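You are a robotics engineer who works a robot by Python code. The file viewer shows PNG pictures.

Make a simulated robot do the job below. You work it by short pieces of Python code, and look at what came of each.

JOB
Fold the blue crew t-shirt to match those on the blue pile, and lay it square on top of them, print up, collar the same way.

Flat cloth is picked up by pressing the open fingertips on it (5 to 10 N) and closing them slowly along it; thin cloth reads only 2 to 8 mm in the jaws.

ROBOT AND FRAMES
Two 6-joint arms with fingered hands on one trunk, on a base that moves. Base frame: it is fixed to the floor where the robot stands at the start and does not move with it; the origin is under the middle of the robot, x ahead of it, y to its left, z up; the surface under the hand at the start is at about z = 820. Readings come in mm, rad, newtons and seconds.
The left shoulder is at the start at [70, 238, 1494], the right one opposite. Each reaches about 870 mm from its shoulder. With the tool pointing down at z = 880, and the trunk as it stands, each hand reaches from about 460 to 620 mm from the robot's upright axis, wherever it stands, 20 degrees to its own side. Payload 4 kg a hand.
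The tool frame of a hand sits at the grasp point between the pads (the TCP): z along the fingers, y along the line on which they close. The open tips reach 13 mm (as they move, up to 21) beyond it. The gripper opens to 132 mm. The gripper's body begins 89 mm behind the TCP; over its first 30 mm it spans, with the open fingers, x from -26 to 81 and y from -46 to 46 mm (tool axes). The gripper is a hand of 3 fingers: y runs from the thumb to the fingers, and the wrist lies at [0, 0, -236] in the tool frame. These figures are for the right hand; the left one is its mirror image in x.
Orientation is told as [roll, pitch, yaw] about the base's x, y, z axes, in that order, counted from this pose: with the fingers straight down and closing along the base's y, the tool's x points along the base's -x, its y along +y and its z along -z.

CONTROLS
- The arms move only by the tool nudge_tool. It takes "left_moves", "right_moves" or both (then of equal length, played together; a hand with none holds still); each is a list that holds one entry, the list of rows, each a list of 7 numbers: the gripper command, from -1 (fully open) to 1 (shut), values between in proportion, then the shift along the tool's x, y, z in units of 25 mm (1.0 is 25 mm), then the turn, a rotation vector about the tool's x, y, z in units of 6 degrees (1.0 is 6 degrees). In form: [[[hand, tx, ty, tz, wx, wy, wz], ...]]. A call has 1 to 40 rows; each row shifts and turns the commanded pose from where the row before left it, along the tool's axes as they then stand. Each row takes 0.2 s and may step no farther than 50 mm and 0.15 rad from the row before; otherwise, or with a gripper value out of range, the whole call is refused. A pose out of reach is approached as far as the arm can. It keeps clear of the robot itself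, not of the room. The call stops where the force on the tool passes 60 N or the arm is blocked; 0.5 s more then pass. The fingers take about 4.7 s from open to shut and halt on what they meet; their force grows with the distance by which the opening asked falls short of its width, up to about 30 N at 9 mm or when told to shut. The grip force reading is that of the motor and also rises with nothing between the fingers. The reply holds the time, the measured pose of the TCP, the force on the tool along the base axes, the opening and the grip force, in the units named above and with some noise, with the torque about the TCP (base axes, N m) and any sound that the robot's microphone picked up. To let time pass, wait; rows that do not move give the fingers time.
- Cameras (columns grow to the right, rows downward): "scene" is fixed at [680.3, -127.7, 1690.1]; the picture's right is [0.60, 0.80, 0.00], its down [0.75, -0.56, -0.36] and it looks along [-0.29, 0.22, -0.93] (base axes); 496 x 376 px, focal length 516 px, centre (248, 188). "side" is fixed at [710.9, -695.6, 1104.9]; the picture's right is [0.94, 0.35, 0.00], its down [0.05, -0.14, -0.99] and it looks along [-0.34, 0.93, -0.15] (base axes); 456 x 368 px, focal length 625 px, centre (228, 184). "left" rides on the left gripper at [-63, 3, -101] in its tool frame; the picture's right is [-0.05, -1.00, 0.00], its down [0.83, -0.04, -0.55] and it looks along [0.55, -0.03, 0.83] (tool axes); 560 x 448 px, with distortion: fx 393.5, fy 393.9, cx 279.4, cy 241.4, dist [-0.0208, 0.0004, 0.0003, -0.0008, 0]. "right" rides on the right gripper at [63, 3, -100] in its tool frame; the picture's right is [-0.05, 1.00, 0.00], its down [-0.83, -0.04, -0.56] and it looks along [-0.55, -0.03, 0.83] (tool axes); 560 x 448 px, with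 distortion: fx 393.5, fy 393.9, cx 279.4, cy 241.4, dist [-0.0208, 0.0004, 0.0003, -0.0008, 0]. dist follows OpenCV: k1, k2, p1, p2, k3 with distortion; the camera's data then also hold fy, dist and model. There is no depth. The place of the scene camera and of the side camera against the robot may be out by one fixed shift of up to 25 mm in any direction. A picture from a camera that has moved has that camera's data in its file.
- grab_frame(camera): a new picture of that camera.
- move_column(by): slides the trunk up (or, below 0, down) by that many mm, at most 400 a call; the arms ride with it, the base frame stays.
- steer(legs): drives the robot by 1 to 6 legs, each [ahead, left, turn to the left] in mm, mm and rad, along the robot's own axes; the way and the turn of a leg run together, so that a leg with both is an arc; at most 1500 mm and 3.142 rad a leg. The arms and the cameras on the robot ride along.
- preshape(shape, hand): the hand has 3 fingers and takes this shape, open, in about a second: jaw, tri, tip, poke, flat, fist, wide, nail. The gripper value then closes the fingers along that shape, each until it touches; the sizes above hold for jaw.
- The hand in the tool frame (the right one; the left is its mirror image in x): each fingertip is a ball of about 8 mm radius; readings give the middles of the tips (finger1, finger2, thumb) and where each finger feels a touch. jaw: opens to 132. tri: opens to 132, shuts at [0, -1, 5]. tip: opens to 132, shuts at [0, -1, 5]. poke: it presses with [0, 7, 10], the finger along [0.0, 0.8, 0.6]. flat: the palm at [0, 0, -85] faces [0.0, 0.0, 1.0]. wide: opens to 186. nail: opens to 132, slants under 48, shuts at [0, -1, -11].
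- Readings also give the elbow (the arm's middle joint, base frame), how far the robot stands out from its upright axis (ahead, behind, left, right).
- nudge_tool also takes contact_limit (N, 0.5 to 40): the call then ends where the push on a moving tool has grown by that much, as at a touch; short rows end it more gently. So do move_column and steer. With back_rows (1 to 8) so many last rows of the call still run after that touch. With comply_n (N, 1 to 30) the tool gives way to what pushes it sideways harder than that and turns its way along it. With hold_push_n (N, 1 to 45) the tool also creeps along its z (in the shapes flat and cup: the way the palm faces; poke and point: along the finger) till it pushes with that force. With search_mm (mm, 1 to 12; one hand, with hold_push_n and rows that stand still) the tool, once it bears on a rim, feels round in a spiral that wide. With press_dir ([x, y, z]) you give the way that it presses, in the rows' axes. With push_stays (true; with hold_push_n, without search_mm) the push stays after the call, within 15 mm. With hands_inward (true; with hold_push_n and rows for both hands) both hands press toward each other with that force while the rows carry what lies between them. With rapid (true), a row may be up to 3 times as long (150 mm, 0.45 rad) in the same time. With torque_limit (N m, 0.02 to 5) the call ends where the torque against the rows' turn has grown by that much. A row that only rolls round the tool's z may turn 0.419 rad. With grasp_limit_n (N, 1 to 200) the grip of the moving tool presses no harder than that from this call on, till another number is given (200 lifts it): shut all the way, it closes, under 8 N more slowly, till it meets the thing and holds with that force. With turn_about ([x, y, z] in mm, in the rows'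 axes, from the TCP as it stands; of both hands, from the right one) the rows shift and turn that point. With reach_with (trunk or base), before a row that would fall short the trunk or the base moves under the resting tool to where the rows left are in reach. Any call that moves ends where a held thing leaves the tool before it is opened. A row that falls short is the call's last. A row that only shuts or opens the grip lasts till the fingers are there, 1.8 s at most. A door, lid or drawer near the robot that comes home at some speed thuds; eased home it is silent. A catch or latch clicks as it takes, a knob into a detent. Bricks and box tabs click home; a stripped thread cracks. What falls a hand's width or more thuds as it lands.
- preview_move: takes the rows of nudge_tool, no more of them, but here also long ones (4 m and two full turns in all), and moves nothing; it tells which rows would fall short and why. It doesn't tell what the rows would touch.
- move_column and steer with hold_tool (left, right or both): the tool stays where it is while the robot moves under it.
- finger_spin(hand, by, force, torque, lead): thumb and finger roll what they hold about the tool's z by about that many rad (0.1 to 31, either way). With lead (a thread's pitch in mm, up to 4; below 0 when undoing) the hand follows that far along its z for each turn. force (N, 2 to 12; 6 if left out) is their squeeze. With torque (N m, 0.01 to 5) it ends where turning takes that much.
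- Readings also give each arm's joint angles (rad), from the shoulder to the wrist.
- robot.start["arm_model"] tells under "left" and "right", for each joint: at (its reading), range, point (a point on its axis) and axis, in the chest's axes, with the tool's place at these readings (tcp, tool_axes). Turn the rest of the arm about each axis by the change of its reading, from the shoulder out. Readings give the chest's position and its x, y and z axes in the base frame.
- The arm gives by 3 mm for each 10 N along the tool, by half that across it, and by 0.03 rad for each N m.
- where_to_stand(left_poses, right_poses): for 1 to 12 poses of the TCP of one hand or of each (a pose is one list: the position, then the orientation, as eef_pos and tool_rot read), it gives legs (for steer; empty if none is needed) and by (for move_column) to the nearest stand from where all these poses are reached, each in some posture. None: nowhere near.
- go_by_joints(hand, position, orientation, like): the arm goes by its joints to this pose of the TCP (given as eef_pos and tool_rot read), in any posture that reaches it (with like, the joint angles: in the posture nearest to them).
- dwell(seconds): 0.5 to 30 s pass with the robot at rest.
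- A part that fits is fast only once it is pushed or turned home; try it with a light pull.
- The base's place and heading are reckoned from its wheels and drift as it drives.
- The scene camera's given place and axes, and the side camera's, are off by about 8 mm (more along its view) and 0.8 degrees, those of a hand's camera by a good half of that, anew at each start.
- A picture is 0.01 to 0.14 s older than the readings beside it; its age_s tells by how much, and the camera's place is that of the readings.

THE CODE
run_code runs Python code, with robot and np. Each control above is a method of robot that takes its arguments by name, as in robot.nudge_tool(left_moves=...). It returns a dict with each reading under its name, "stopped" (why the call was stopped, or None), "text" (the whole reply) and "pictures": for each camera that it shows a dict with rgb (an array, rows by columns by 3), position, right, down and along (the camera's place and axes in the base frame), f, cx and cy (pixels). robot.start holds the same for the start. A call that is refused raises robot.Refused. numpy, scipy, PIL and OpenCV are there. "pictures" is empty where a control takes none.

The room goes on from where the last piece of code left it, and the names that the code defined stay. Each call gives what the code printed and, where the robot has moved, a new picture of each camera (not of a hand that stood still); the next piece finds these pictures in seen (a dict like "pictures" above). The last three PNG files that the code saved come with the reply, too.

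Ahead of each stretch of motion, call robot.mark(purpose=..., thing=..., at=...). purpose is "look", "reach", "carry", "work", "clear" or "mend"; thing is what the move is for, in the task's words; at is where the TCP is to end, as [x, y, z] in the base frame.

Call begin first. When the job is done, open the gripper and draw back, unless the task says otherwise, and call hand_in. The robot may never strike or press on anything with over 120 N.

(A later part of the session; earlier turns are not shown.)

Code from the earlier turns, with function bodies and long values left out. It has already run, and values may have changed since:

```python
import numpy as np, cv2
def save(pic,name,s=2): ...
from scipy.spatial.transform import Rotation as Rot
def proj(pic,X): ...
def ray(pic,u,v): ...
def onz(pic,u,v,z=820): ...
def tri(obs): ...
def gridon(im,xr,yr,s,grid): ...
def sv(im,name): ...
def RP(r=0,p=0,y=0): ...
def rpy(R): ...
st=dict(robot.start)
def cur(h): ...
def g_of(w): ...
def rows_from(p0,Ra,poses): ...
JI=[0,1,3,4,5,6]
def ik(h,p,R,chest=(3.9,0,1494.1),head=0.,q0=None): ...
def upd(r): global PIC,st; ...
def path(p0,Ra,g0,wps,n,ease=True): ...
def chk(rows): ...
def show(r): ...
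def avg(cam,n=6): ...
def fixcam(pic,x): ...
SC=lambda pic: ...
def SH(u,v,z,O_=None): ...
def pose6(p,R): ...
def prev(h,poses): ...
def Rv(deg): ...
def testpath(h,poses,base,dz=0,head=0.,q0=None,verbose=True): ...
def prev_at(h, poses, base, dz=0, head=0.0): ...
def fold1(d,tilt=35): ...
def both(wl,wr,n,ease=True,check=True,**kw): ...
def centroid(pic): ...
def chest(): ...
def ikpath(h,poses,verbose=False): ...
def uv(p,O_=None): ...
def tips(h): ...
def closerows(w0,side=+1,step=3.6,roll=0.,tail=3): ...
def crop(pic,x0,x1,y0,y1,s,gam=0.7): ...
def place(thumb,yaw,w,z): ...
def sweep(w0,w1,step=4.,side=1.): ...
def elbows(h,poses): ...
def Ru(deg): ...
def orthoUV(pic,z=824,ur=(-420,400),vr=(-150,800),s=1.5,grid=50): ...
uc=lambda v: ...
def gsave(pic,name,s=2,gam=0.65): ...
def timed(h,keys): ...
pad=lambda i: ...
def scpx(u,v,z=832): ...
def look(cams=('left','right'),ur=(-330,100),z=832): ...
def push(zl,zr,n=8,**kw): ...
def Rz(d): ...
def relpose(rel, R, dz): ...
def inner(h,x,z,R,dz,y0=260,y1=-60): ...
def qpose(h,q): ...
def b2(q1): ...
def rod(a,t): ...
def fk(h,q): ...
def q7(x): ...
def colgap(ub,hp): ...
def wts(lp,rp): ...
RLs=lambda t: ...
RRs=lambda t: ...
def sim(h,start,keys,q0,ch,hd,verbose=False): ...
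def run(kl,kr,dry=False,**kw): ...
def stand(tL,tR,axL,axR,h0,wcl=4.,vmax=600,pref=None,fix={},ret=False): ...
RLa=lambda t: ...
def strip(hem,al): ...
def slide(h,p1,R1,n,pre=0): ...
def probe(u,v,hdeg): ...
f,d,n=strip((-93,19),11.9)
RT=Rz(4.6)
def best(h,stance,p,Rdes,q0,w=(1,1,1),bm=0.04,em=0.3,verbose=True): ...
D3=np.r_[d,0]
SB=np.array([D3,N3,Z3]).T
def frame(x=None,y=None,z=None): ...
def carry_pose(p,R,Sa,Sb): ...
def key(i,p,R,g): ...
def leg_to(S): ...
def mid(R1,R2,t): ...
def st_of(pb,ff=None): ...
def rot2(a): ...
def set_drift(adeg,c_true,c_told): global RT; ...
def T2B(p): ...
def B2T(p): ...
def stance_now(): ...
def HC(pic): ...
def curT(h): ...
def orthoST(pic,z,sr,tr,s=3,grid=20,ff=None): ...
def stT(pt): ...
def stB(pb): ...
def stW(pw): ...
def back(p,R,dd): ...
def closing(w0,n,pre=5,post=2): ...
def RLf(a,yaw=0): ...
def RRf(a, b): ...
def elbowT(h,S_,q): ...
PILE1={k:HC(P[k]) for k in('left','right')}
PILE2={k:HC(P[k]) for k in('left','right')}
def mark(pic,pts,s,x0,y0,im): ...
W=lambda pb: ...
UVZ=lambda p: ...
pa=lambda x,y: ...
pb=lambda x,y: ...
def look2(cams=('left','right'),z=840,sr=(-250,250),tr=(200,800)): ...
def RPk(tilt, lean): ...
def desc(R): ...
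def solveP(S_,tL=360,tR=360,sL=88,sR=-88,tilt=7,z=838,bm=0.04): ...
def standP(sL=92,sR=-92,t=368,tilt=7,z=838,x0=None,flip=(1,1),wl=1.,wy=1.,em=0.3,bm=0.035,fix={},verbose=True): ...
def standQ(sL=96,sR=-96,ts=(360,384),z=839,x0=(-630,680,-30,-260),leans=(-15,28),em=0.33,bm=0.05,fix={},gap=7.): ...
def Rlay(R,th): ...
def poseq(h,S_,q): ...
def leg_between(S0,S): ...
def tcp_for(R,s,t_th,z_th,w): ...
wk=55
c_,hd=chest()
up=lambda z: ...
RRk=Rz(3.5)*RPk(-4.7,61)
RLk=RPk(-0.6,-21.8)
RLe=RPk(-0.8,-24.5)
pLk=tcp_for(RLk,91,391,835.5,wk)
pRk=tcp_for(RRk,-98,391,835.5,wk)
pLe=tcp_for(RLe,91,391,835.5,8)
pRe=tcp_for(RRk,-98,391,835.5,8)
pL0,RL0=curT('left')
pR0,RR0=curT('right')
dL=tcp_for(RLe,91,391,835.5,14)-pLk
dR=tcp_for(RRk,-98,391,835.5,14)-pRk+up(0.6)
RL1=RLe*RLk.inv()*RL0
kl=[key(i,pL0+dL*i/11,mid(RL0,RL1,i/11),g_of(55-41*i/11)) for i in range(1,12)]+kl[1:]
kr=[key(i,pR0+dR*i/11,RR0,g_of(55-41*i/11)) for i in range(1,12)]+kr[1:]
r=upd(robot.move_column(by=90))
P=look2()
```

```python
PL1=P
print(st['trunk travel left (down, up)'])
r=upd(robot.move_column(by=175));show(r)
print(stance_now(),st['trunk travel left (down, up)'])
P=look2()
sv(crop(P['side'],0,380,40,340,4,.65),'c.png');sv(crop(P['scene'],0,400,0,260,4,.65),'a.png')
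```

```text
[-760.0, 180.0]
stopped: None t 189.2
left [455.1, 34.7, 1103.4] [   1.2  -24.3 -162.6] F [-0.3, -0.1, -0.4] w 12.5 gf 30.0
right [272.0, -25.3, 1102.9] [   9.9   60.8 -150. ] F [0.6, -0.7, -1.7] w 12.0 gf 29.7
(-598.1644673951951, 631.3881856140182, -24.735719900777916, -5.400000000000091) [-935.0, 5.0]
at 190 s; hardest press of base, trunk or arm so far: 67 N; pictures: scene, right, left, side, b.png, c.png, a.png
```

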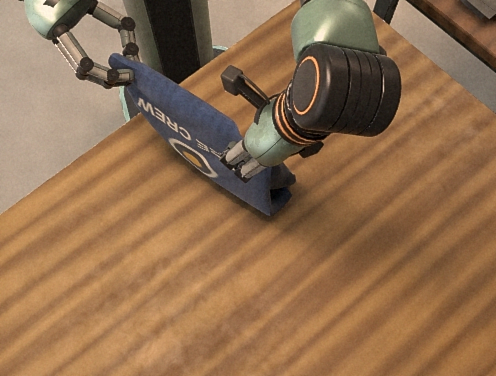

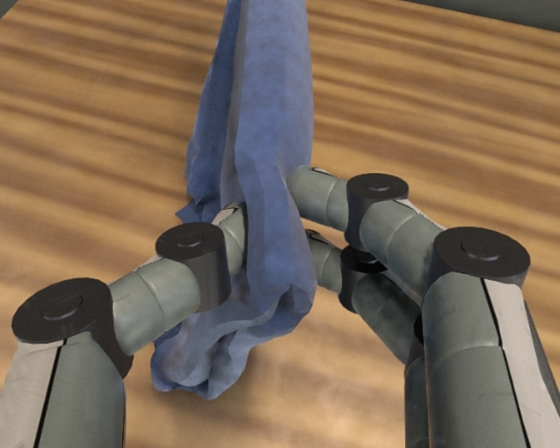

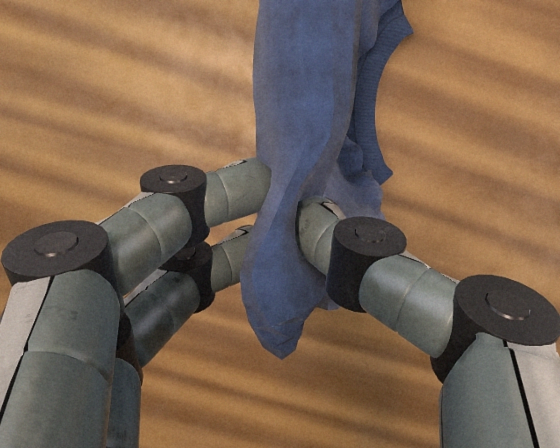

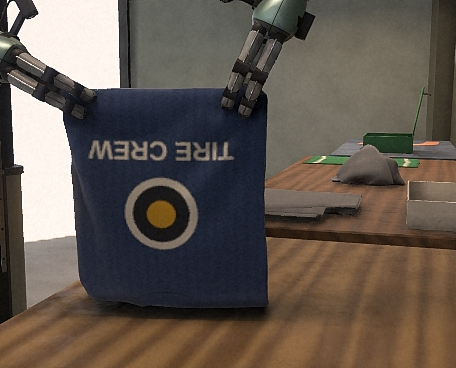

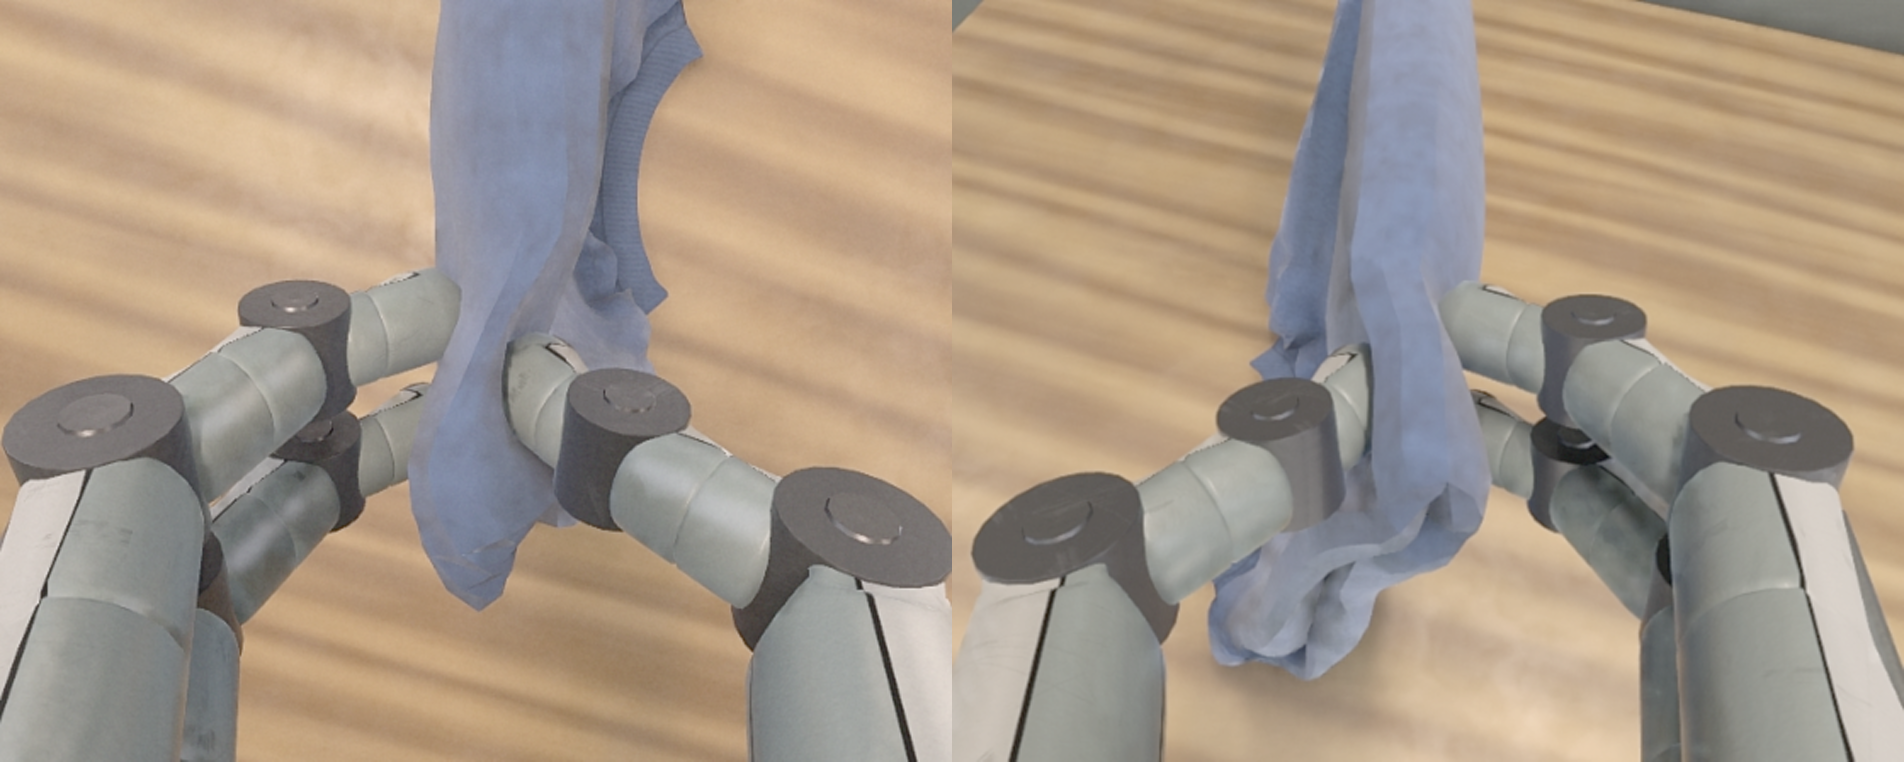

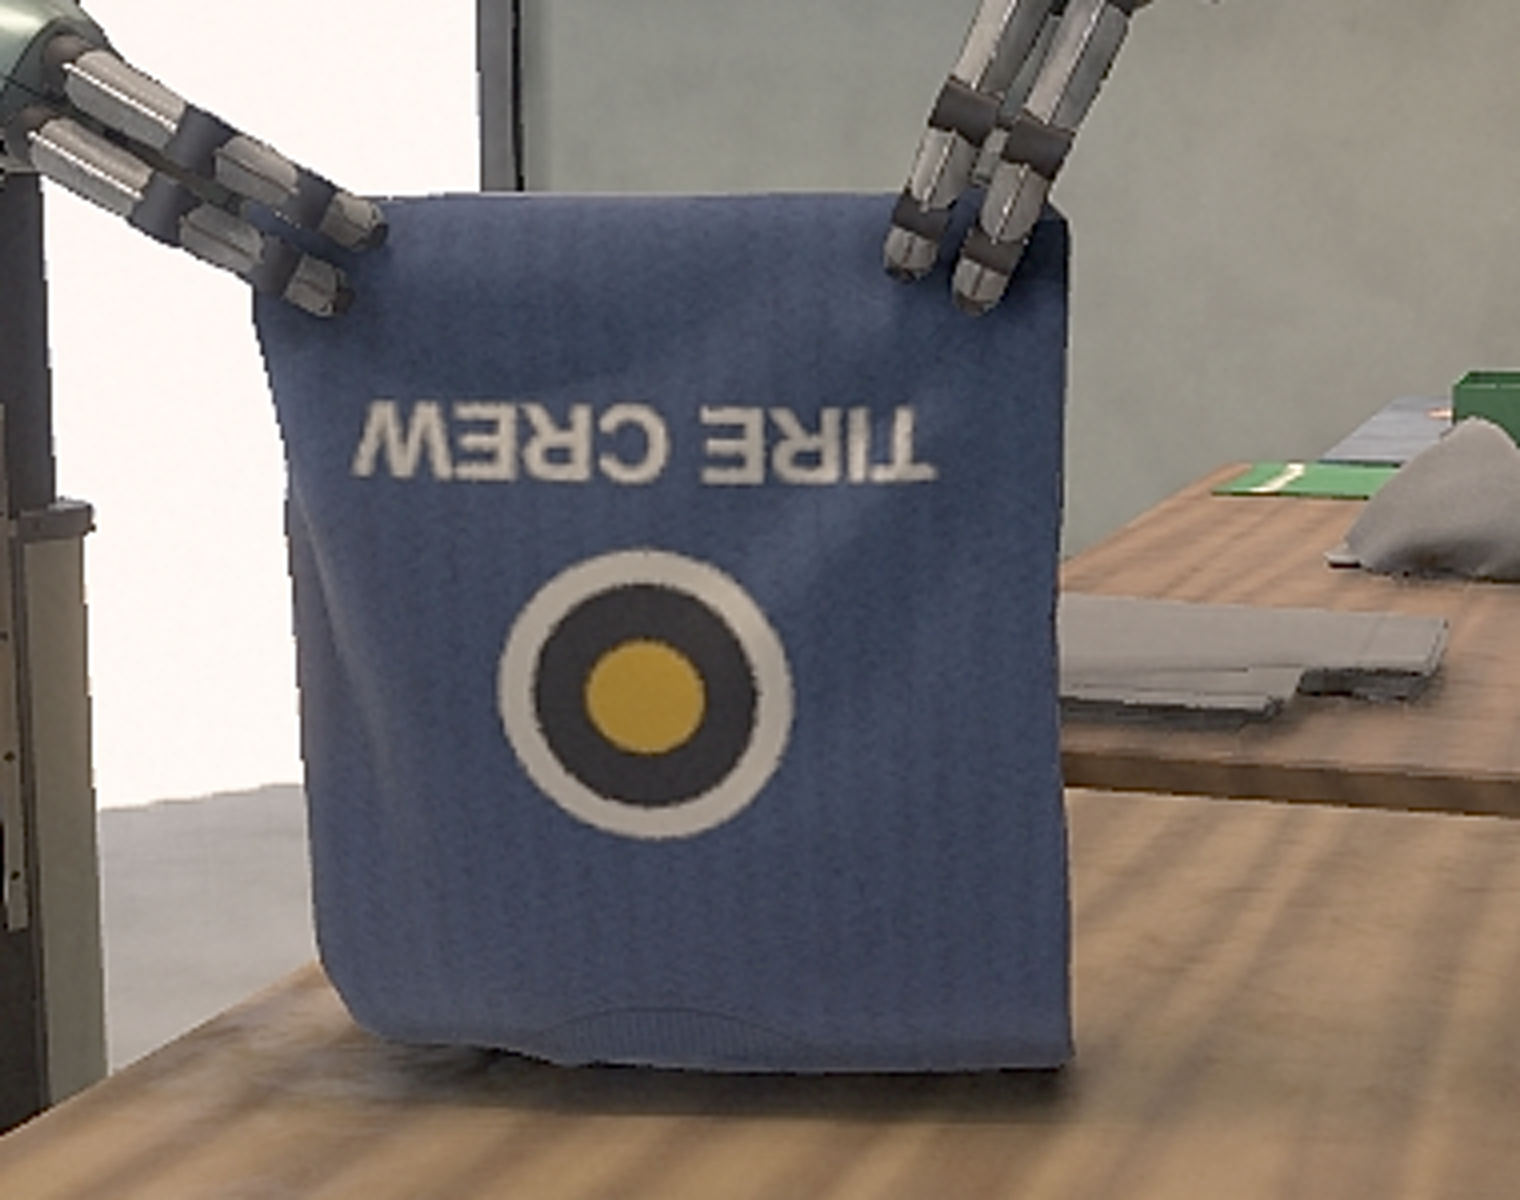

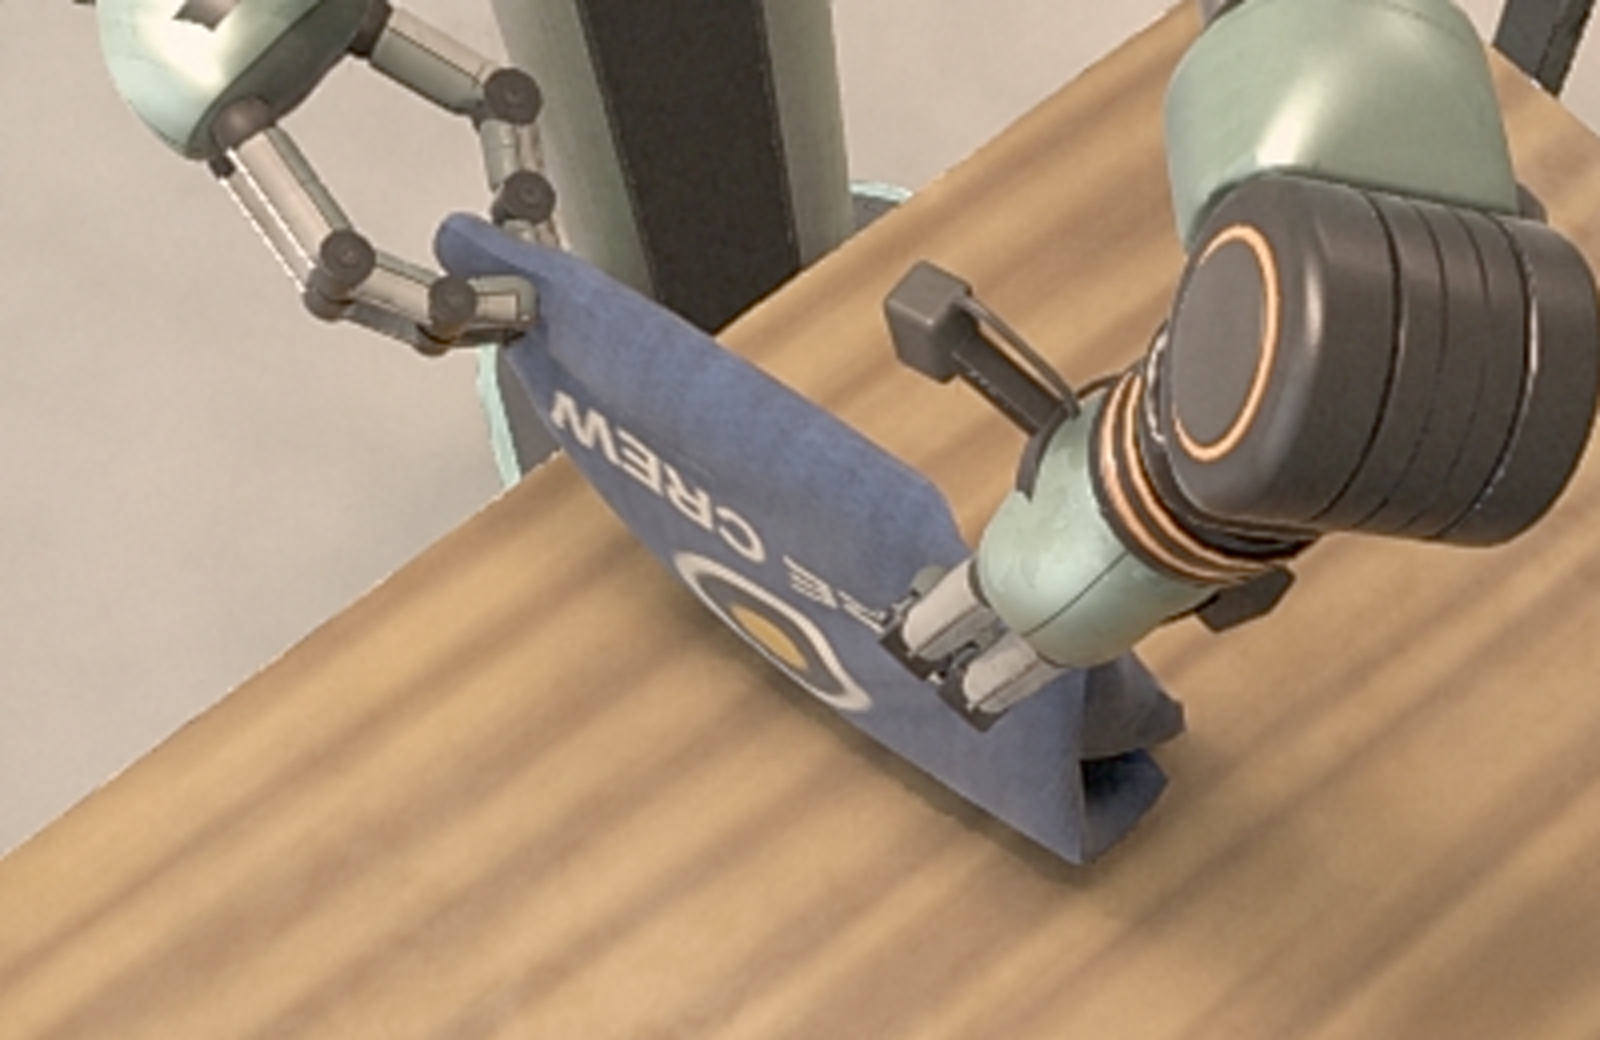

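```python
PH=P
XC=np.array(P['side']['position']);found=[]
def scan(name,o,depth=0):
    if isinstance(o,dict):
        if 'rgb' in o and 'dist' in o:
            u,v,z=proj(o,XC);dd=XC-o['position']
            if z>0 and z/np.linalg.norm(dd)>0.6 and -40<u<600 and -60<v<500: found.append((name,round(u),round(v),round(z),o))
        elif depth<3:
            for k,x in o.items(): scan(name+'.'+str(k),x,depth+1)
    elif isinstance(o,list) and depth<2:
        for i,x in enumerate(o[:400]): scan(name+'[%d]'%i,x,depth+1)
for k,v in list(globals().items()):
    if not k.startswith('_') and k not in('found',): scan(k,v)
print([x[:4] for x in found])
for k,pic in(('PILE1',PILE1['left']),('PILE2',PILE2['left'])):
    print(k,[proj(pic,[XC[0],XC[1],z]).round() for z in(950,1000,1050,1105)])
def onplane(pic,u,v,p0,nn):
    dd=ray(pic,u,v);return pic['position']+dd*((p0-pic['position'])@nn)/(dd@nn)
nW=SH(*f(0,1,0))-SH(*f(0,0,0))
for nm,(x,y) in dict(top=(650,195),text=(650,405),ringT=(645,548),ringB=(650,838),ringL=(498,693),ringR=(793,700),edgeL=(300,690),edgeR=(1060,700),tl=(250,290),tr=(1070,240),fL=(980,285),fR=(322,287)).items():
    print(nm,stW(onplane(P['side'],x/4-.5,40+y/4-.5,SH(*f(0,365,0)),nW)).round(1))
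for h in('left','right'):print(h,[stB(x).round(1) for x in tips(h)])
```

```text
[]
PILE1 [array([205.,  18., 512.]), array([202., -28., 482.]), array([200., -78., 453.]), array([ 196., -141.,  421.])]
PILE2 [array([206.,  -7., 853.]), array([205., -35., 824.]), array([204., -64., 795.]), array([202., -98., 763.])]
top [   4.1  365.  1109.5]
text [   3.1  365.  1046.6]
ringT [9.000e-01 3.650e+02 1.003e+03]
ringB [  1.  365.  912.1]
ringL [-45.7 365.  957.3]
ringR [ 46.  365.  956.3]
edgeL [-108.   365.   957.4]
edgeR [127.8 365.  957.4]
tl [-119.  365. 1081.]
tr [ 129.6  365.  1096.2]
fL [ 102.9  365.  1082.9]
fR [ -96.7  365.  1081.9]
left [array([  80.3,  364.5, 1105.1]), array([ 101.7,  365.5, 1095.9]), array([  91.8,  385.1, 1101.9])]
right [array([ -90. ,  364.4, 1112.2]), array([-101. ,  362.8, 1092.3]), array([ -99.5,  384.4, 1101.7])]
at 190 s; hardest press of base, trunk or arm so far: 67 N; pictures: none, as the robot has not moved
```

```python
S=stance_now()
pL0,RL0=curT('left');pR0,RR0=curT('right')
cen0=f(1,375.5,(pL0[2]+pR0[2])/2)      # point of the packet's middle line, level with the grips
relL=pL0-cen0;relR=pR0-cen0;print(SB.T@relL,SB.T@relR)
RLg0,RRg0=RL0,RR0
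def grips(cen,turn,th):
    """poses of both hands: packet turned by turn (deg, from the strip), hands tilted by th toward the print side"""
    Q=Rz(turn)*Rot.from_rotvec(-D3*np.radians(th))
    return (np.array(cen)+Q.apply(relL),Q*RLg0),(np.array(cen)+Q.apply(relR),Q*RRg0)
turnC=90-(11.9-S[2]);cenC=np.r_[np.array(S[:2])+rot2(np.radians(S[2]))@[600,0],1222]
print(turnC,cenC,grips(cenC,78.1,25)[0][1].as_matrix().round(2))
qL=np.array(st['left_joint angles'])[JI];qR=np.array(st['right_joint angles'])[JI]
kl=[];kr=[]
for i,a,b,zf,th in((4,.03,.04,.42,8),(8,.25,.28,.8,16),(13,.72,.75,.98,22),(17,1,1,1,25)):
    cen=cen0+(cenC-cen0)*[a,a,zf];(pl,Rl),(pr,Rr_)=grips(cen,turnC*b,th)
    Rl2,qL=best('left',S,pl,Rl,qL,bm=.045,verbose=False);Rr2,qR=best('right',S,pr,Rr_,qR,bm=.05,em=.2,verbose=False)
    print(i,[round(np.degrees((x*y.inv()).magnitude()),1) for x,y in((Rl,Rl2),(Rr_,Rr2))],qL.round(2),qR.round(2))
    kl.append(key(i,pl,Rl2,1));kr.append(key(i,pr,Rr2,1))
run(kl,kr,dry=True)
```

```text
[91.24715756  0.58104648  0.25      ] [-101.43117485   -0.23762104   -0.25      ]
53.364280099222086 [ -53.21597329  380.32815539 1222.        ] [[ 0.18  0.9   0.4 ]
 [ 0.91 -0.   -0.41]
 [-0.37  0.44 -0.82]]
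4 [np.float64(13.8), np.float64(0.8)] [ 1.14 -0.24  0.4   0.35 -1.94 -0.68] [-0.52 -0.09  2.4   0.63 -1.05  0.54]
8 [np.float64(41.2), np.float64(0.0)] [ 1.08 -0.01  0.33  1.08 -1.94 -0.71] [-0.26  0.16  2.36  0.78 -1.17  0.57]
13 [np.float64(56.9), np.float64(0.0)] [ 1.05  0.09  0.33  1.3  -1.94 -0.57] [ 0.23  0.26  1.87  1.2  -1.42  0.17]
17 [np.float64(60.2), np.float64(0.0)] [ 1.09  0.1   0.33  1.21 -1.94 -0.41] [ 0.52  0.18  1.45  1.25 -1.58 -0.14]
left err 2.5 limit margin 0.09 @ 6 body margin 0.07 @ 1 elbow z 1346.0
Traceback (most recent call last):
  File "code109", line 19, in <module>
    run(kl,kr,dry=True)
    ~~~^^^^^^^^^^^^^^^^
  File "code56", line 18, in run
    assert c[0]<50 and c[1]<0.15,(h,c)
           ^^^^^^^^^^^^^^^^^^^^^
AssertionError: ('left', (np.float64(14.3), np.float64(0.173)))
at 190 s; hardest press of base, trunk or arm so far: 67 N; pictures: none, as the robot has not moved
```

```python
def trypath(xC,zC,plan,show_=True):
    cenC=np.r_[np.array(S[:2])+rot2(np.radians(S[2]))@[xC,0],zC]
    c_,hd=chest();qa=st['left_joint angles'];qb=st['right_joint angles'];kl=[];kr=[]
    for i,a,b,zf,th,dl in plan:
        cen=cen0+(cenC-cen0)*[a,a,zf];(pl,Rl),(pr,Rr_)=grips(cen,turnC*b,th)
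        Rl=Rl*Rot.from_rotvec([0,np.radians(dl),0])
        qa,ea,ma=ik('left',T2B(pl),RT*Rl,c_,hd,qa);qb,eb,mb=ik('right',T2B(pr),RT*Rr_,c_,hd,qb)
        if show_:print(i,'L',qa[JI].round(2),round(ea,1),round(qa[1]-b2(qa[0]),2),'R',qb[JI].round(2),round(eb,1),round(qb[1]-b2(qb[0]),2),desc(Rz(-turnC*b)*Rl))
        kl.append(key(i,pl,Rl,1));kr.append(key(i,pr,Rr_,1))
    return kl,kr
kl,kr=trypath(640,1218,((4,.04,.06,.42,9,5),(8,.27,.3,.8,19,5),(13,.73,.75,.98,27,2),(17,1,1,1,30,0)))
print()
kl,kr=trypath(640,1218,((4,.04,.06,.42,9,0),(8,.27,.3,.8,19,0),(13,.73,.75,.98,27,0),(17,1,1,1,30,0)))
```

```text
4 L [ 0.76 -0.3   1.15  0.17 -2.   -0.62] 0.0 -0.01 R [-0.49 -0.08  2.38  0.62 -1.05  0.53] 0.0 0.06 tilt -10 yawerr -0 lean -19
8 L [ 0.69 -0.22  1.42  0.32 -1.97 -0.43] 0.0 0.05 R [-0.21  0.15  2.3   0.78 -1.17  0.5 ] 0.0 0.3 tilt -20 yawerr -0 lean -19
13 L [ 0.6  -0.15  1.61  0.35 -1.79 -0.12] 0.0 0.1 R [ 0.3   0.22  1.75  1.17 -1.38  0.03] 0.0 0.38 tilt -28 yawerr -0 lean -22
17 L [ 0.55 -0.16  1.66  0.27 -1.67  0.03] 0.0 0.08 R [ 0.63  0.16  1.24  1.23 -1.52 -0.32] 0.0 0.41 tilt -31 yawerr -0 lean -24

4 L [ 0.81 -0.26  1.05  0.28 -2.   -0.61] 0.0 0.04 R [-0.49 -0.08  2.38  0.62 -1.05  0.53] 0.0 0.06 tilt -10 yawerr -0 lean -24
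8 L [ 0.72 -0.18  1.35  0.44 -1.97 -0.42] 0.0 0.1 R [-0.21  0.15  2.3   0.78 -1.17  0.5 ] 0.0 0.3 tilt -20 yawerr -0 lean -24
13 L [ 0.6  -0.13  1.59  0.41 -1.78 -0.12] 0.0 0.12 R [ 0.3   0.22  1.75  1.17 -1.38  0.03] 0.0 0.38 tilt -28 yawerr -0 lean -24
17 L [ 0.55 -0.16  1.66  0.27 -1.67  0.03] 0.0 0.08 R [ 0.63  0.16  1.24  1.23 -1.52 -0.32] 0.0 0.41 tilt -31 yawerr -0 lean -24
at 190 s; hardest press of base, trunk or arm so far: 67 N; pictures: none, as the robot has not moved
```

```python
kl,kr=trypath(640,1218,((2,.04,.01,.13,6,0),(5,.2,.1,.5,16,0),(9,.48,.36,.84,24,0),(14,.85,.8,.99,29,0),(18,1,1,1,30,0)))
run(kl,kr)
P=look2()
sv(crop(P['side'],0,456,0,340,3.5,.65),'c.png');sv(crop(P['scene'],0,496,0,376,3,.65),'a.png')
```

```text
2 L [ 0.86 -0.26  0.85  0.24 -1.91 -0.67] 0.0 0.05 R [-0.53 -0.12  2.3   0.64 -0.96  0.49] 0.0 0.02 tilt -7 yawerr -0 lean -24
5 L [ 0.8  -0.2   1.09  0.4  -1.94 -0.62] 0.0 0.1 R [-0.41 -0.14  2.35  0.56 -1.09  0.41] 0.0 0.0 tilt -17 yawerr -0 lean -24
9 L [ 0.73 -0.13  1.33  0.51 -1.87 -0.41] 0.0 0.16 R [-0.09  0.1   2.2   0.79 -1.2   0.37] 0.0 0.26 tilt -25 yawerr -0 lean -24
14 L [ 0.6  -0.11  1.58  0.4  -1.73 -0.1 ] 0.0 0.13 R [ 0.38  0.19  1.63  1.17 -1.4  -0.06] 0.0 0.38 tilt -30 yawerr -0 lean -24
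18 L [ 0.55 -0.16  1.66  0.27 -1.67  0.03] 0.0 0.08 R [ 0.63  0.16  1.24  1.23 -1.52 -0.32] 0.0 0.41 tilt -31 yawerr -0 lean -24
left err 0.0 limit margin 0.07 @ 4 body margin 0.04 @ 1 elbow z 1236.0
right err 0.0 limit margin 0.17 @ 5 body margin 0.0 @ 5 elbow z 1169.0
stopped: None t 193.9
left [551.5, 85.3, 1218.9] [  33.5  -20.7 -122.1] F [0.2, 0.0, -0.4] w 11.8 gf 30.3
right [490.3, -95.2, 1218.7] [ 53.1  44.7 -61. ] F [1.2, 0.2, -2.2] w 11.3 gf 29.9
at 195 s; hardest press of base, trunk or arm so far: 67 N; pictures: scene, right, left, side, b.png, c.png, a.png
```

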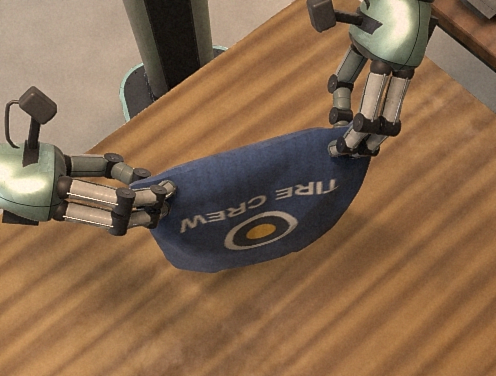

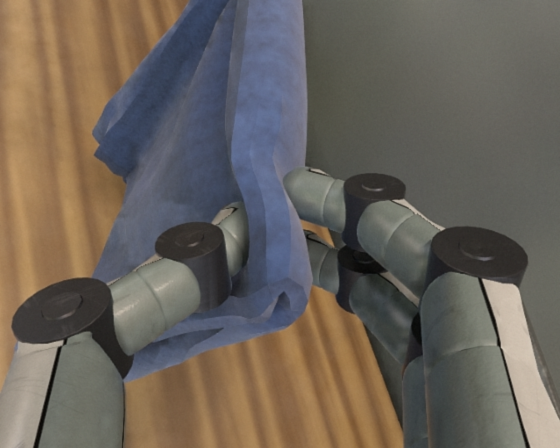

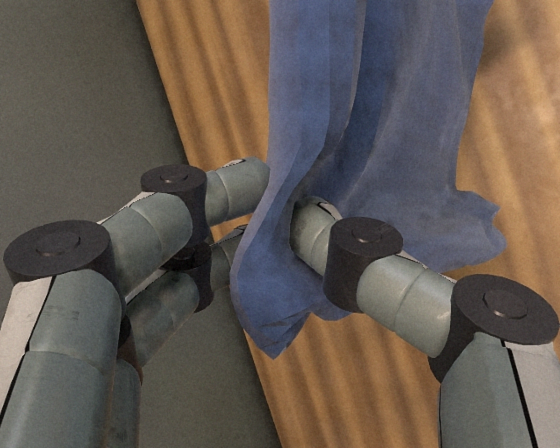

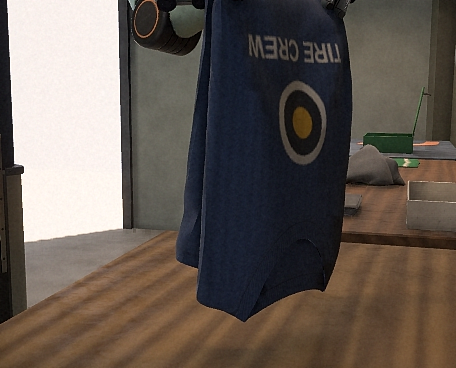

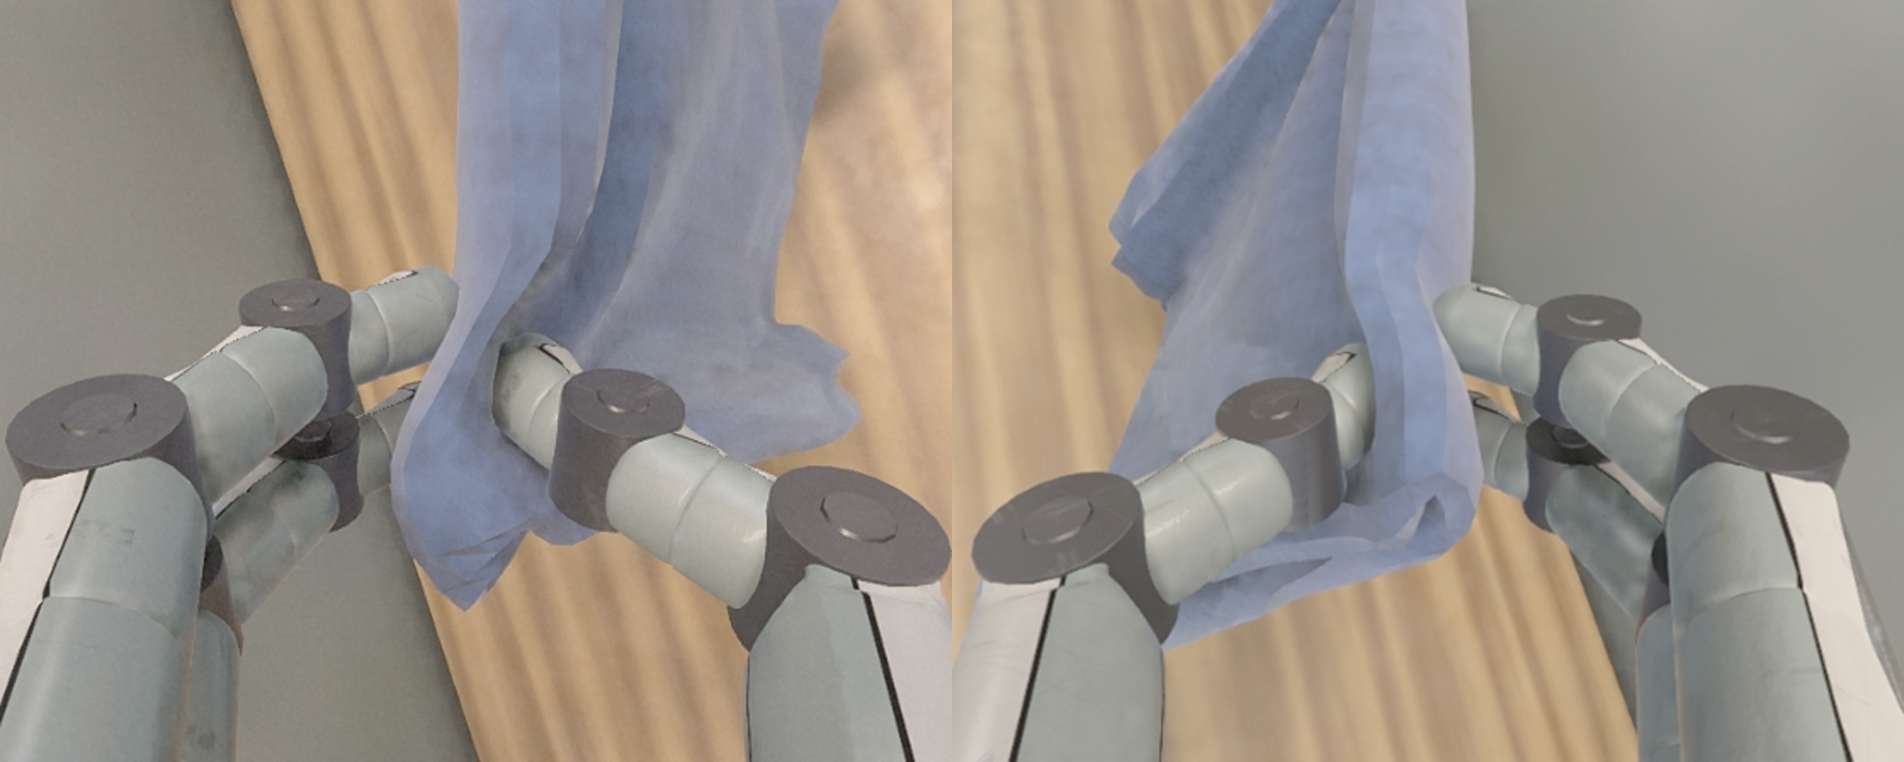

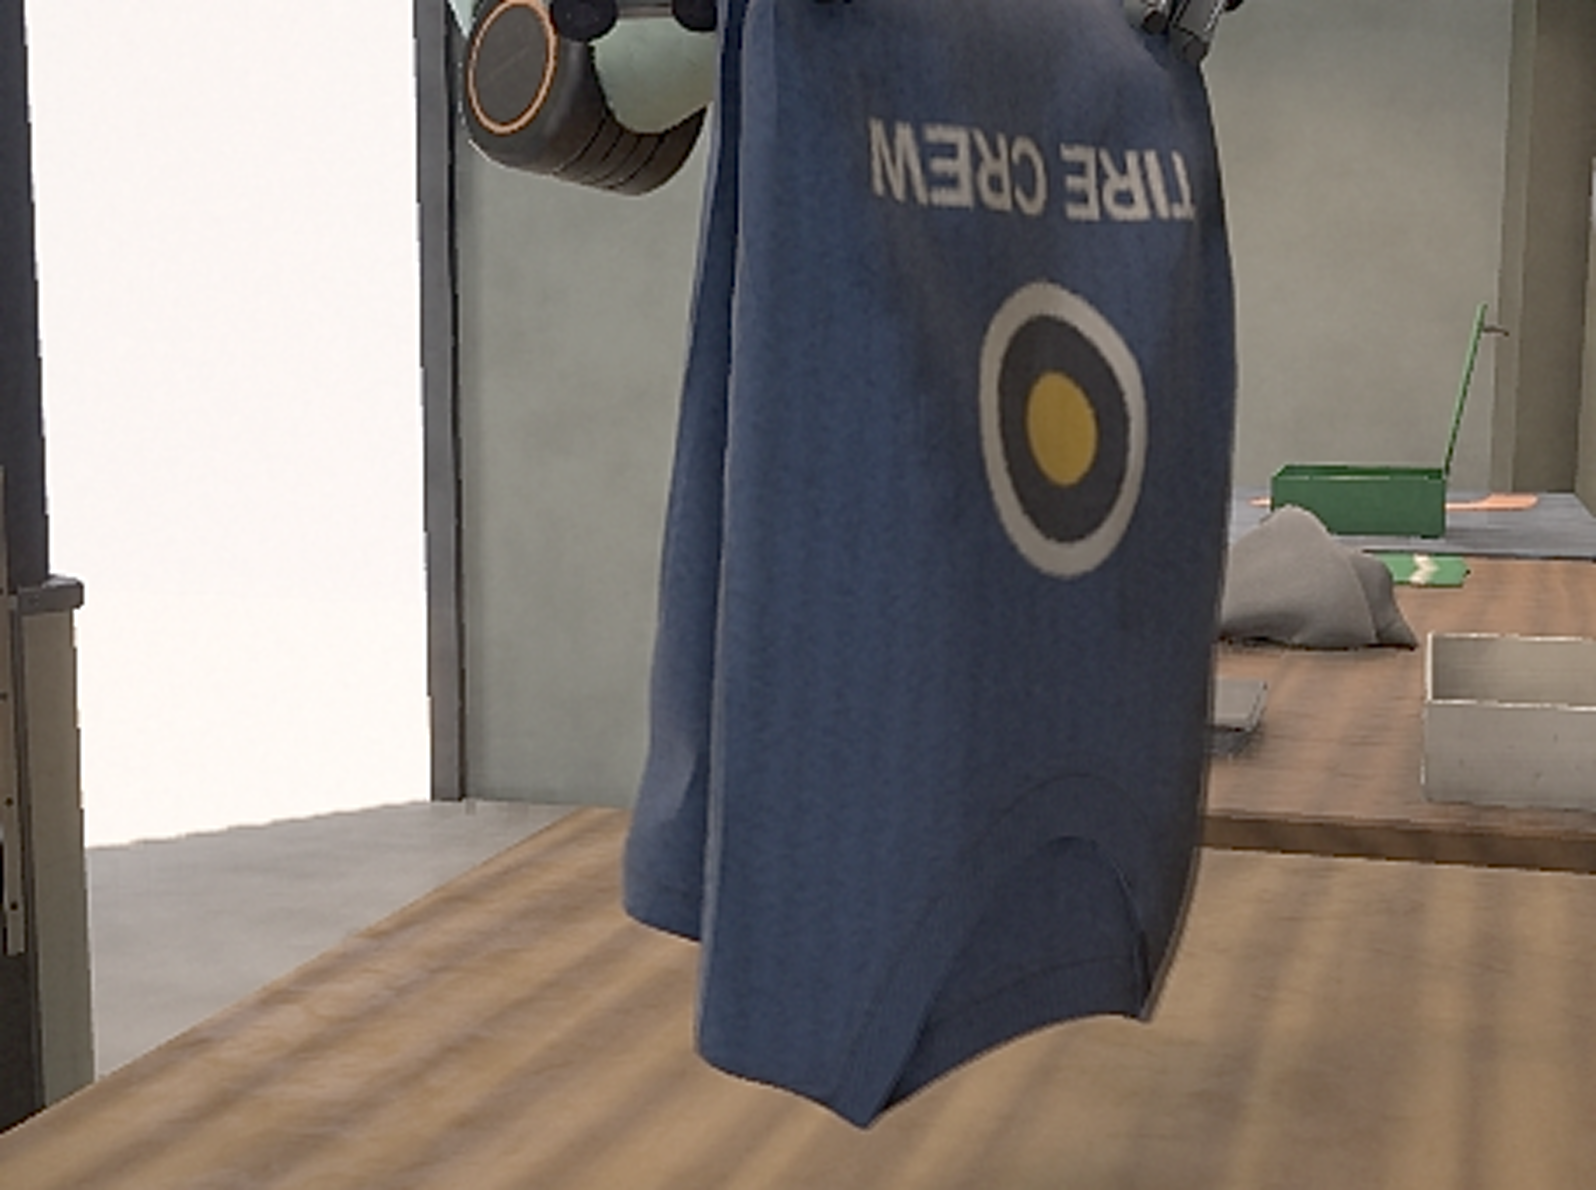

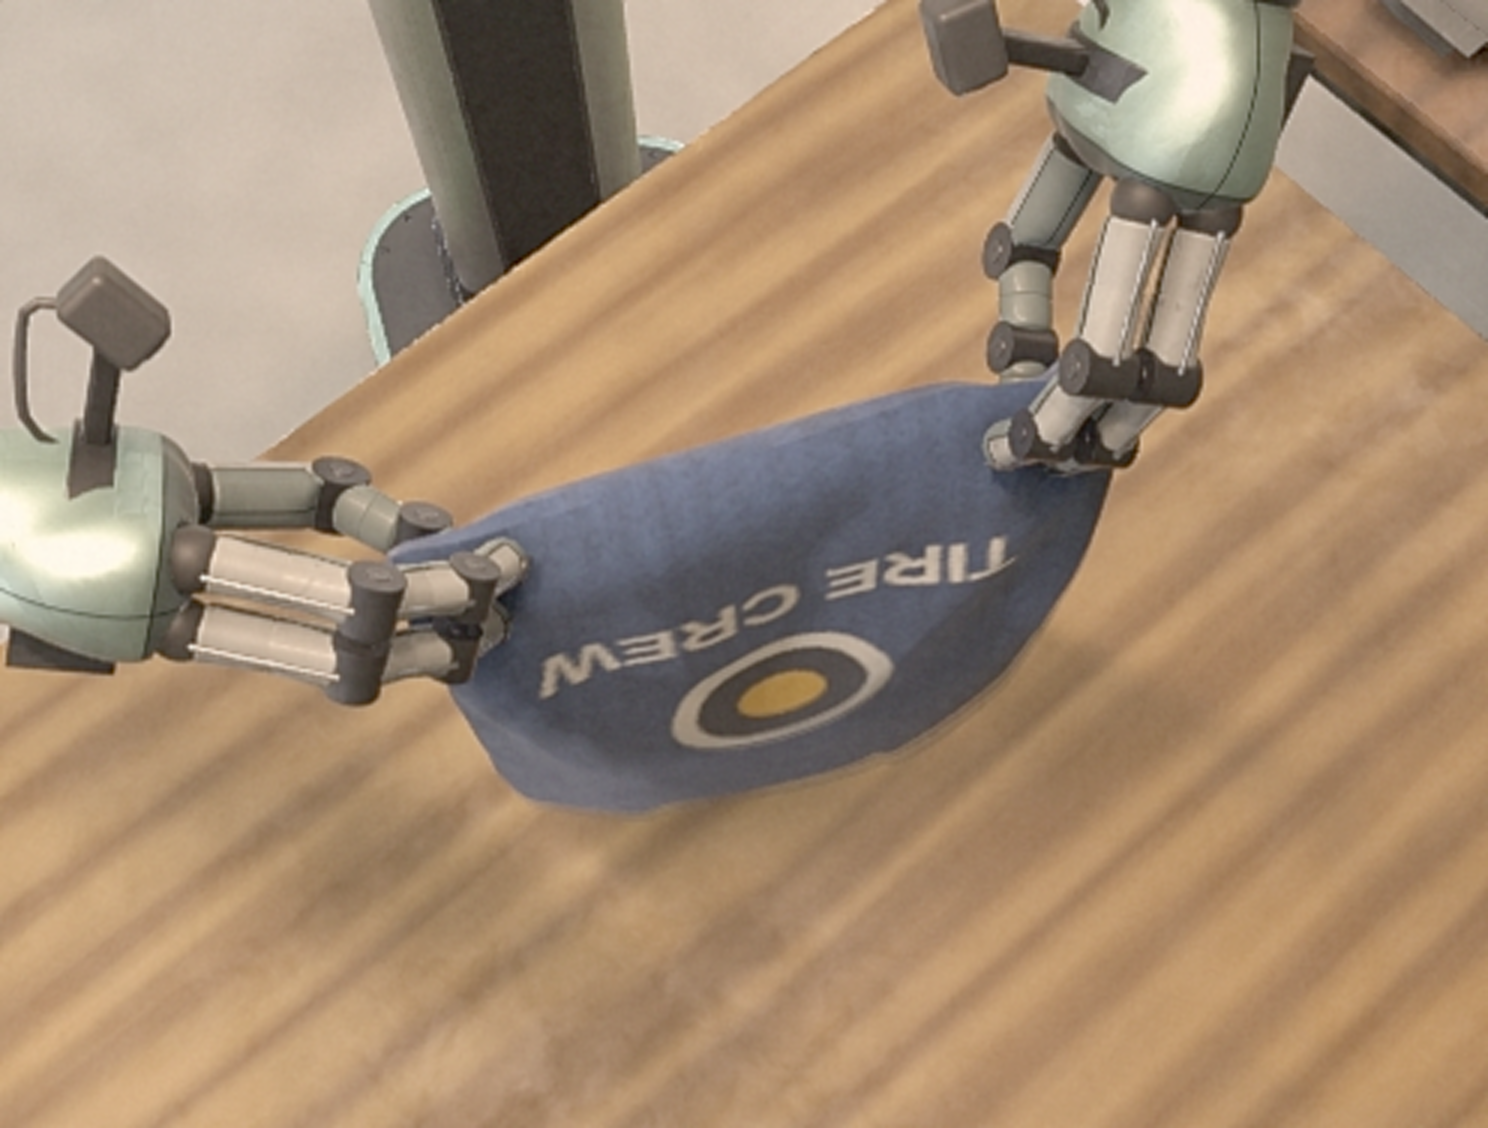

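```python
PG=P
sd=dict(P['side']);sd['position']=sd['position']+[-2,0,12]
sc=SC(P['scene']);Lc=HC(P['left']);Rc=HC(P['right'])
pL,RL=curT('left');pR,RR=curT('right');S=stance_now()
cen=pL+(pR-pL)*91.25/192.7;fw=np.r_[rot2(np.radians(S[2]))@[1,0],0];lf=np.r_[-fw[1],fw[0],0]
rel=lambda Xw:np.array([(np.r_[uv(Xw),Xw[2]]-cen)@a for a in(fw,lf,[0,0,1])]).round(1)
s_=lambda x,y:(x/3.5-.5,y/3.5-.5);c3=lambda x,y:(x/3-.5,y/3-.5);l_=lambda x,y:(x/1.7-.5,y/1.7-.5);r_=lambda x,y:((x-952)/1.7-.5,y/1.7-.5)
for nm,o in(('logo',[(sd,*s_(1062,430)),(sc,*c3(783,692))]),('tipR',[(sd,*s_(868,1128)),(sc,*c3(655,812))]),('tipL',[(sd,*s_(1147,1020)),(sc,*c3(893,755))]),('shR',[(sd,*s_(700,1055)),(sc,*c3(525,797))]),('W',[(sd,*s_(872,192)),(sc,*c3(542,696))]),
            ('hem L a',[(Lc,*l_(850,355)),(Rc,*r_(1112,262))]),('hem L b',[(Lc,*l_(861,413)),(Rc,*r_(1109,228))]),('hem L c',[(Lc,*l_(775,320)),(Rc,*r_(1163,305))])):
    X,e=tri(o);print(nm,rel(X),np.round(e,1))
for fwd in(-80,-60,-40):print('hem R',fwd,rel(onplane(sd,*s_(625,908),SH(*(cen+fw*fwd)),SH(*fw)-SH(0,0,0))))
for z in(900,920,940):print(z,'hem pts',[rel(onz(Lc,*l_(*a),z))[:2] for a in((838,0),(800,160),(775,315),(850,355),(861,413))])
print(RL.as_matrix().round(2),st['left_grip_width'],st['right_grip_width'])
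```

```text
logo [  23.9    4.5 -134.8] [0.2 0.2]
tipR [   5.8  -61.6 -350.8] [4.5 4.5]
tipL [  17.8   72.9 -345.6] [0.8 0.8]
shR [ -11.1 -122.8 -314.5] [2.5 2.5]
W [ 19.6 -86.4 -65.2] [0.1 0.1]
hem L a [ -56.1   92.3 -274.8] [0.8 0.8]
hem L b [ -64.   121.5 -283.5] [0.4 0.4]
hem L c [ -21.2   77.1 -277.3] [2.3 2.3]
hem R -80 [ -80.   -87.9 -288.9]
hem R -60 [ -60.  -107.8 -281.3]
hem R -40 [ -40.  -127.7 -273.7]
900 hem pts [array([-29. , -91.9]), array([-18.6, -10.8]), array([-14.4,  74.6]), array([-55.1,  94.4]), array([-64.1, 125.7])]
920 hem pts [array([-30.4, -83.9]), array([-20.5,  -6.7]), array([-16.5,  74.6]), array([-55.2,  93.5]), array([-63.8, 123.3])]
940 hem pts [array([-31.7, -76. ]), array([-22.3,  -2.6]), array([-18.5,  74.6]), array([-55.3,  92.5]), array([-63.5, 120.9])]
[[ 0.58  0.78  0.25]
 [ 0.74 -0.36 -0.57]
 [-0.35  0.52 -0.78]] 11.8 11.3
at 195 s; hardest press of base, trunk or arm so far: 67 N; pictures: none, as the robot has not moved
```

```python
LAY=[(300,1180,30),(272,1138,32),(215,1130,36),(147,1108,42),(85,1058,50),(32,1008,58),(-9,958,65),(-40,910,70),(-53,886,72)]
for S5 in((-400,-262,0,-5),(-425,-262,0,-5),(-425,-262,0,-45)):
    print(S5);qa=[.8,-.1,1.2,.3,-1.6,0];qb=[.9,.1,.6,1.2,-1.4,-.4]
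    for u_,z,th in LAY:
        (pl,Rl),(pr,Rr_)=grips([u_,-262,z],78.1,th)
        a,qa=best('left',S5,pl,Rl,qa,bm=.045,em=.2,verbose=False);b,qb=best('right',S5,pr,Rr_,qb,bm=0.05,em=.3,verbose=False)
        print(u_,z,th,'off',[round(np.degrees((x*y.inv()).magnitude())) for x,y in((a,Rl),(b,Rr_))],qa.round(2),qb.round(2))
```

```text
(-400, -262, 0, -5)
300 1180 30 off [0, 0] [ 0.66 -0.12  1.35  0.31 -1.47 -0.02] [ 0.86  0.12  0.72  1.21 -1.43 -0.6 ]
272 1138 32 off [0, 0] [ 0.5  -0.13  1.46  0.3  -1.39 -0.06] [ 0.71  0.13  0.85  1.24 -1.4  -0.65]
215 1130 36 off [4, 0] [ 0.29 -0.11  1.71  0.39 -1.39 -0.12] [ 0.44  0.16  1.24  1.27 -1.39 -0.58]
147 1108 42 off [6, 0] [ 0.01 -0.11  1.93  0.48 -1.27 -0.24] [ 0.18  0.19  1.51  1.34 -1.31 -0.66]
85 1058 50 off [7, 0] [-0.29 -0.1   1.98  0.64 -0.96 -0.51] [-0.05  0.21  1.58  1.44 -1.19 -0.95]
32 1008 58 off [7, 0] [-0.48 -0.1   1.88  0.97 -0.67 -0.96] [-0.2   0.2   1.52  1.59 -1.11 -1.31]
-9 958 65 off [5, 0] [-0.55 -0.1   1.67  1.55 -0.52 -1.65] [-0.26  0.17  1.36  1.74 -1.11 -1.7 ]
-40 910 70 off [3, 0] [-0.53 -0.1   1.41  2.1  -0.58 -2.28] [-0.23  0.15  1.1   1.86 -1.16 -2.04]
-53 886 72 off [2, 0] [-0.5  -0.1   1.26  2.3  -0.65 -2.52] [-0.18  0.13  0.94  1.91 -1.2  -2.2 ]
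(-425, -262, 0, -5)
300 1180 30 off [0, 1] [ 0.74 -0.11  1.2   0.32 -1.41 -0.03] [ 1.06  0.11  0.33  1.21 -1.36 -0.77]
272 1138 32 off [0, 0] [ 0.58 -0.12  1.33  0.32 -1.34 -0.07] [ 0.86  0.12  0.58  1.24 -1.36 -0.76]
215 1130 36 off [1, 0] [ 0.36 -0.13  1.62  0.33 -1.37 -0.11] [ 0.54  0.14  1.09  1.27 -1.38 -0.64]
147 1108 42 off [6, 0] [ 0.08 -0.11  1.85  0.46 -1.26 -0.23] [ 0.26  0.18  1.4   1.33 -1.32 -0.69]
85 1058 50 off [7, 0] [-0.21 -0.1   1.92  0.61 -0.96 -0.48] [ 0.03  0.19  1.49  1.43 -1.2  -0.95]
32 1008 58 off [6, 0] [-0.41 -0.1   1.84  0.92 -0.67 -0.91] [-0.12  0.18  1.45  1.57 -1.12 -1.31]
-9 958 65 off [5, 0] [-0.49 -0.1   1.64  1.49 -0.51 -1.58] [-0.18  0.16  1.29  1.72 -1.11 -1.69]
-40 910 70 off [3, 0] [-0.48 -0.1   1.39  2.06 -0.55 -2.24] [-0.15  0.14  1.04  1.85 -1.16 -2.02]
-53 886 72 off [1, 0] [-0.44 -0.1   1.23  2.28 -0.62 -2.49] [-0.11  0.13  0.87  1.9  -1.21 -2.19]
(-425, -262, 0, -45)
300 1180 30 off [0, 0] [ 0.79 -0.11  1.25  0.32 -1.49  0.  ] [ 1.01  0.12  0.56  1.19 -1.43 -0.6 ]
272 1138 32 off [0, 0] [ 0.62 -0.12  1.39  0.31 -1.44 -0.03] [ 0.82  0.13  0.77  1.22 -1.42 -0.61]
215 1130 36 off [1, 0] [ 0.4  -0.15  1.69  0.3  -1.47 -0.07] [ 0.54  0.15  1.21  1.26 -1.42 -0.52]
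147 1108 42 off [6, 0] [ 0.12 -0.11  1.93  0.45 -1.37 -0.17] [ 0.27  0.19  1.52  1.32 -1.35 -0.57]
85 1058 50 off [8, 0] [-0.19 -0.1   2.02  0.58 -1.08 -0.41] [ 0.02  0.22  1.63  1.41 -1.22 -0.82]
32 1008 58 off [7, 0] [-0.42 -0.1   1.97  0.84 -0.76 -0.78] [-0.16  0.21  1.61  1.54 -1.12 -1.17]
-9 958 65 off [6, 0] [-0.53 -0.1   1.8   1.3  -0.56 -1.37] [-0.24  0.19  1.49  1.69 -1.09 -1.54]
-40 910 70 off [4, 0] [-0.55 -0.1   1.58  1.85 -0.54 -2.  ] [-0.25  0.16  1.29  1.81 -1.12 -1.87]
-53 886 72 off [3, 0] [-0.53 -0.1   1.45  2.08 -0.58 -2.27] [-0.23  0.15  1.16  1.86 -1.15 -2.02]
at 195 s; hardest press of base, trunk or arm so far: 67 N; pictures: none, as the robot has not moved
```

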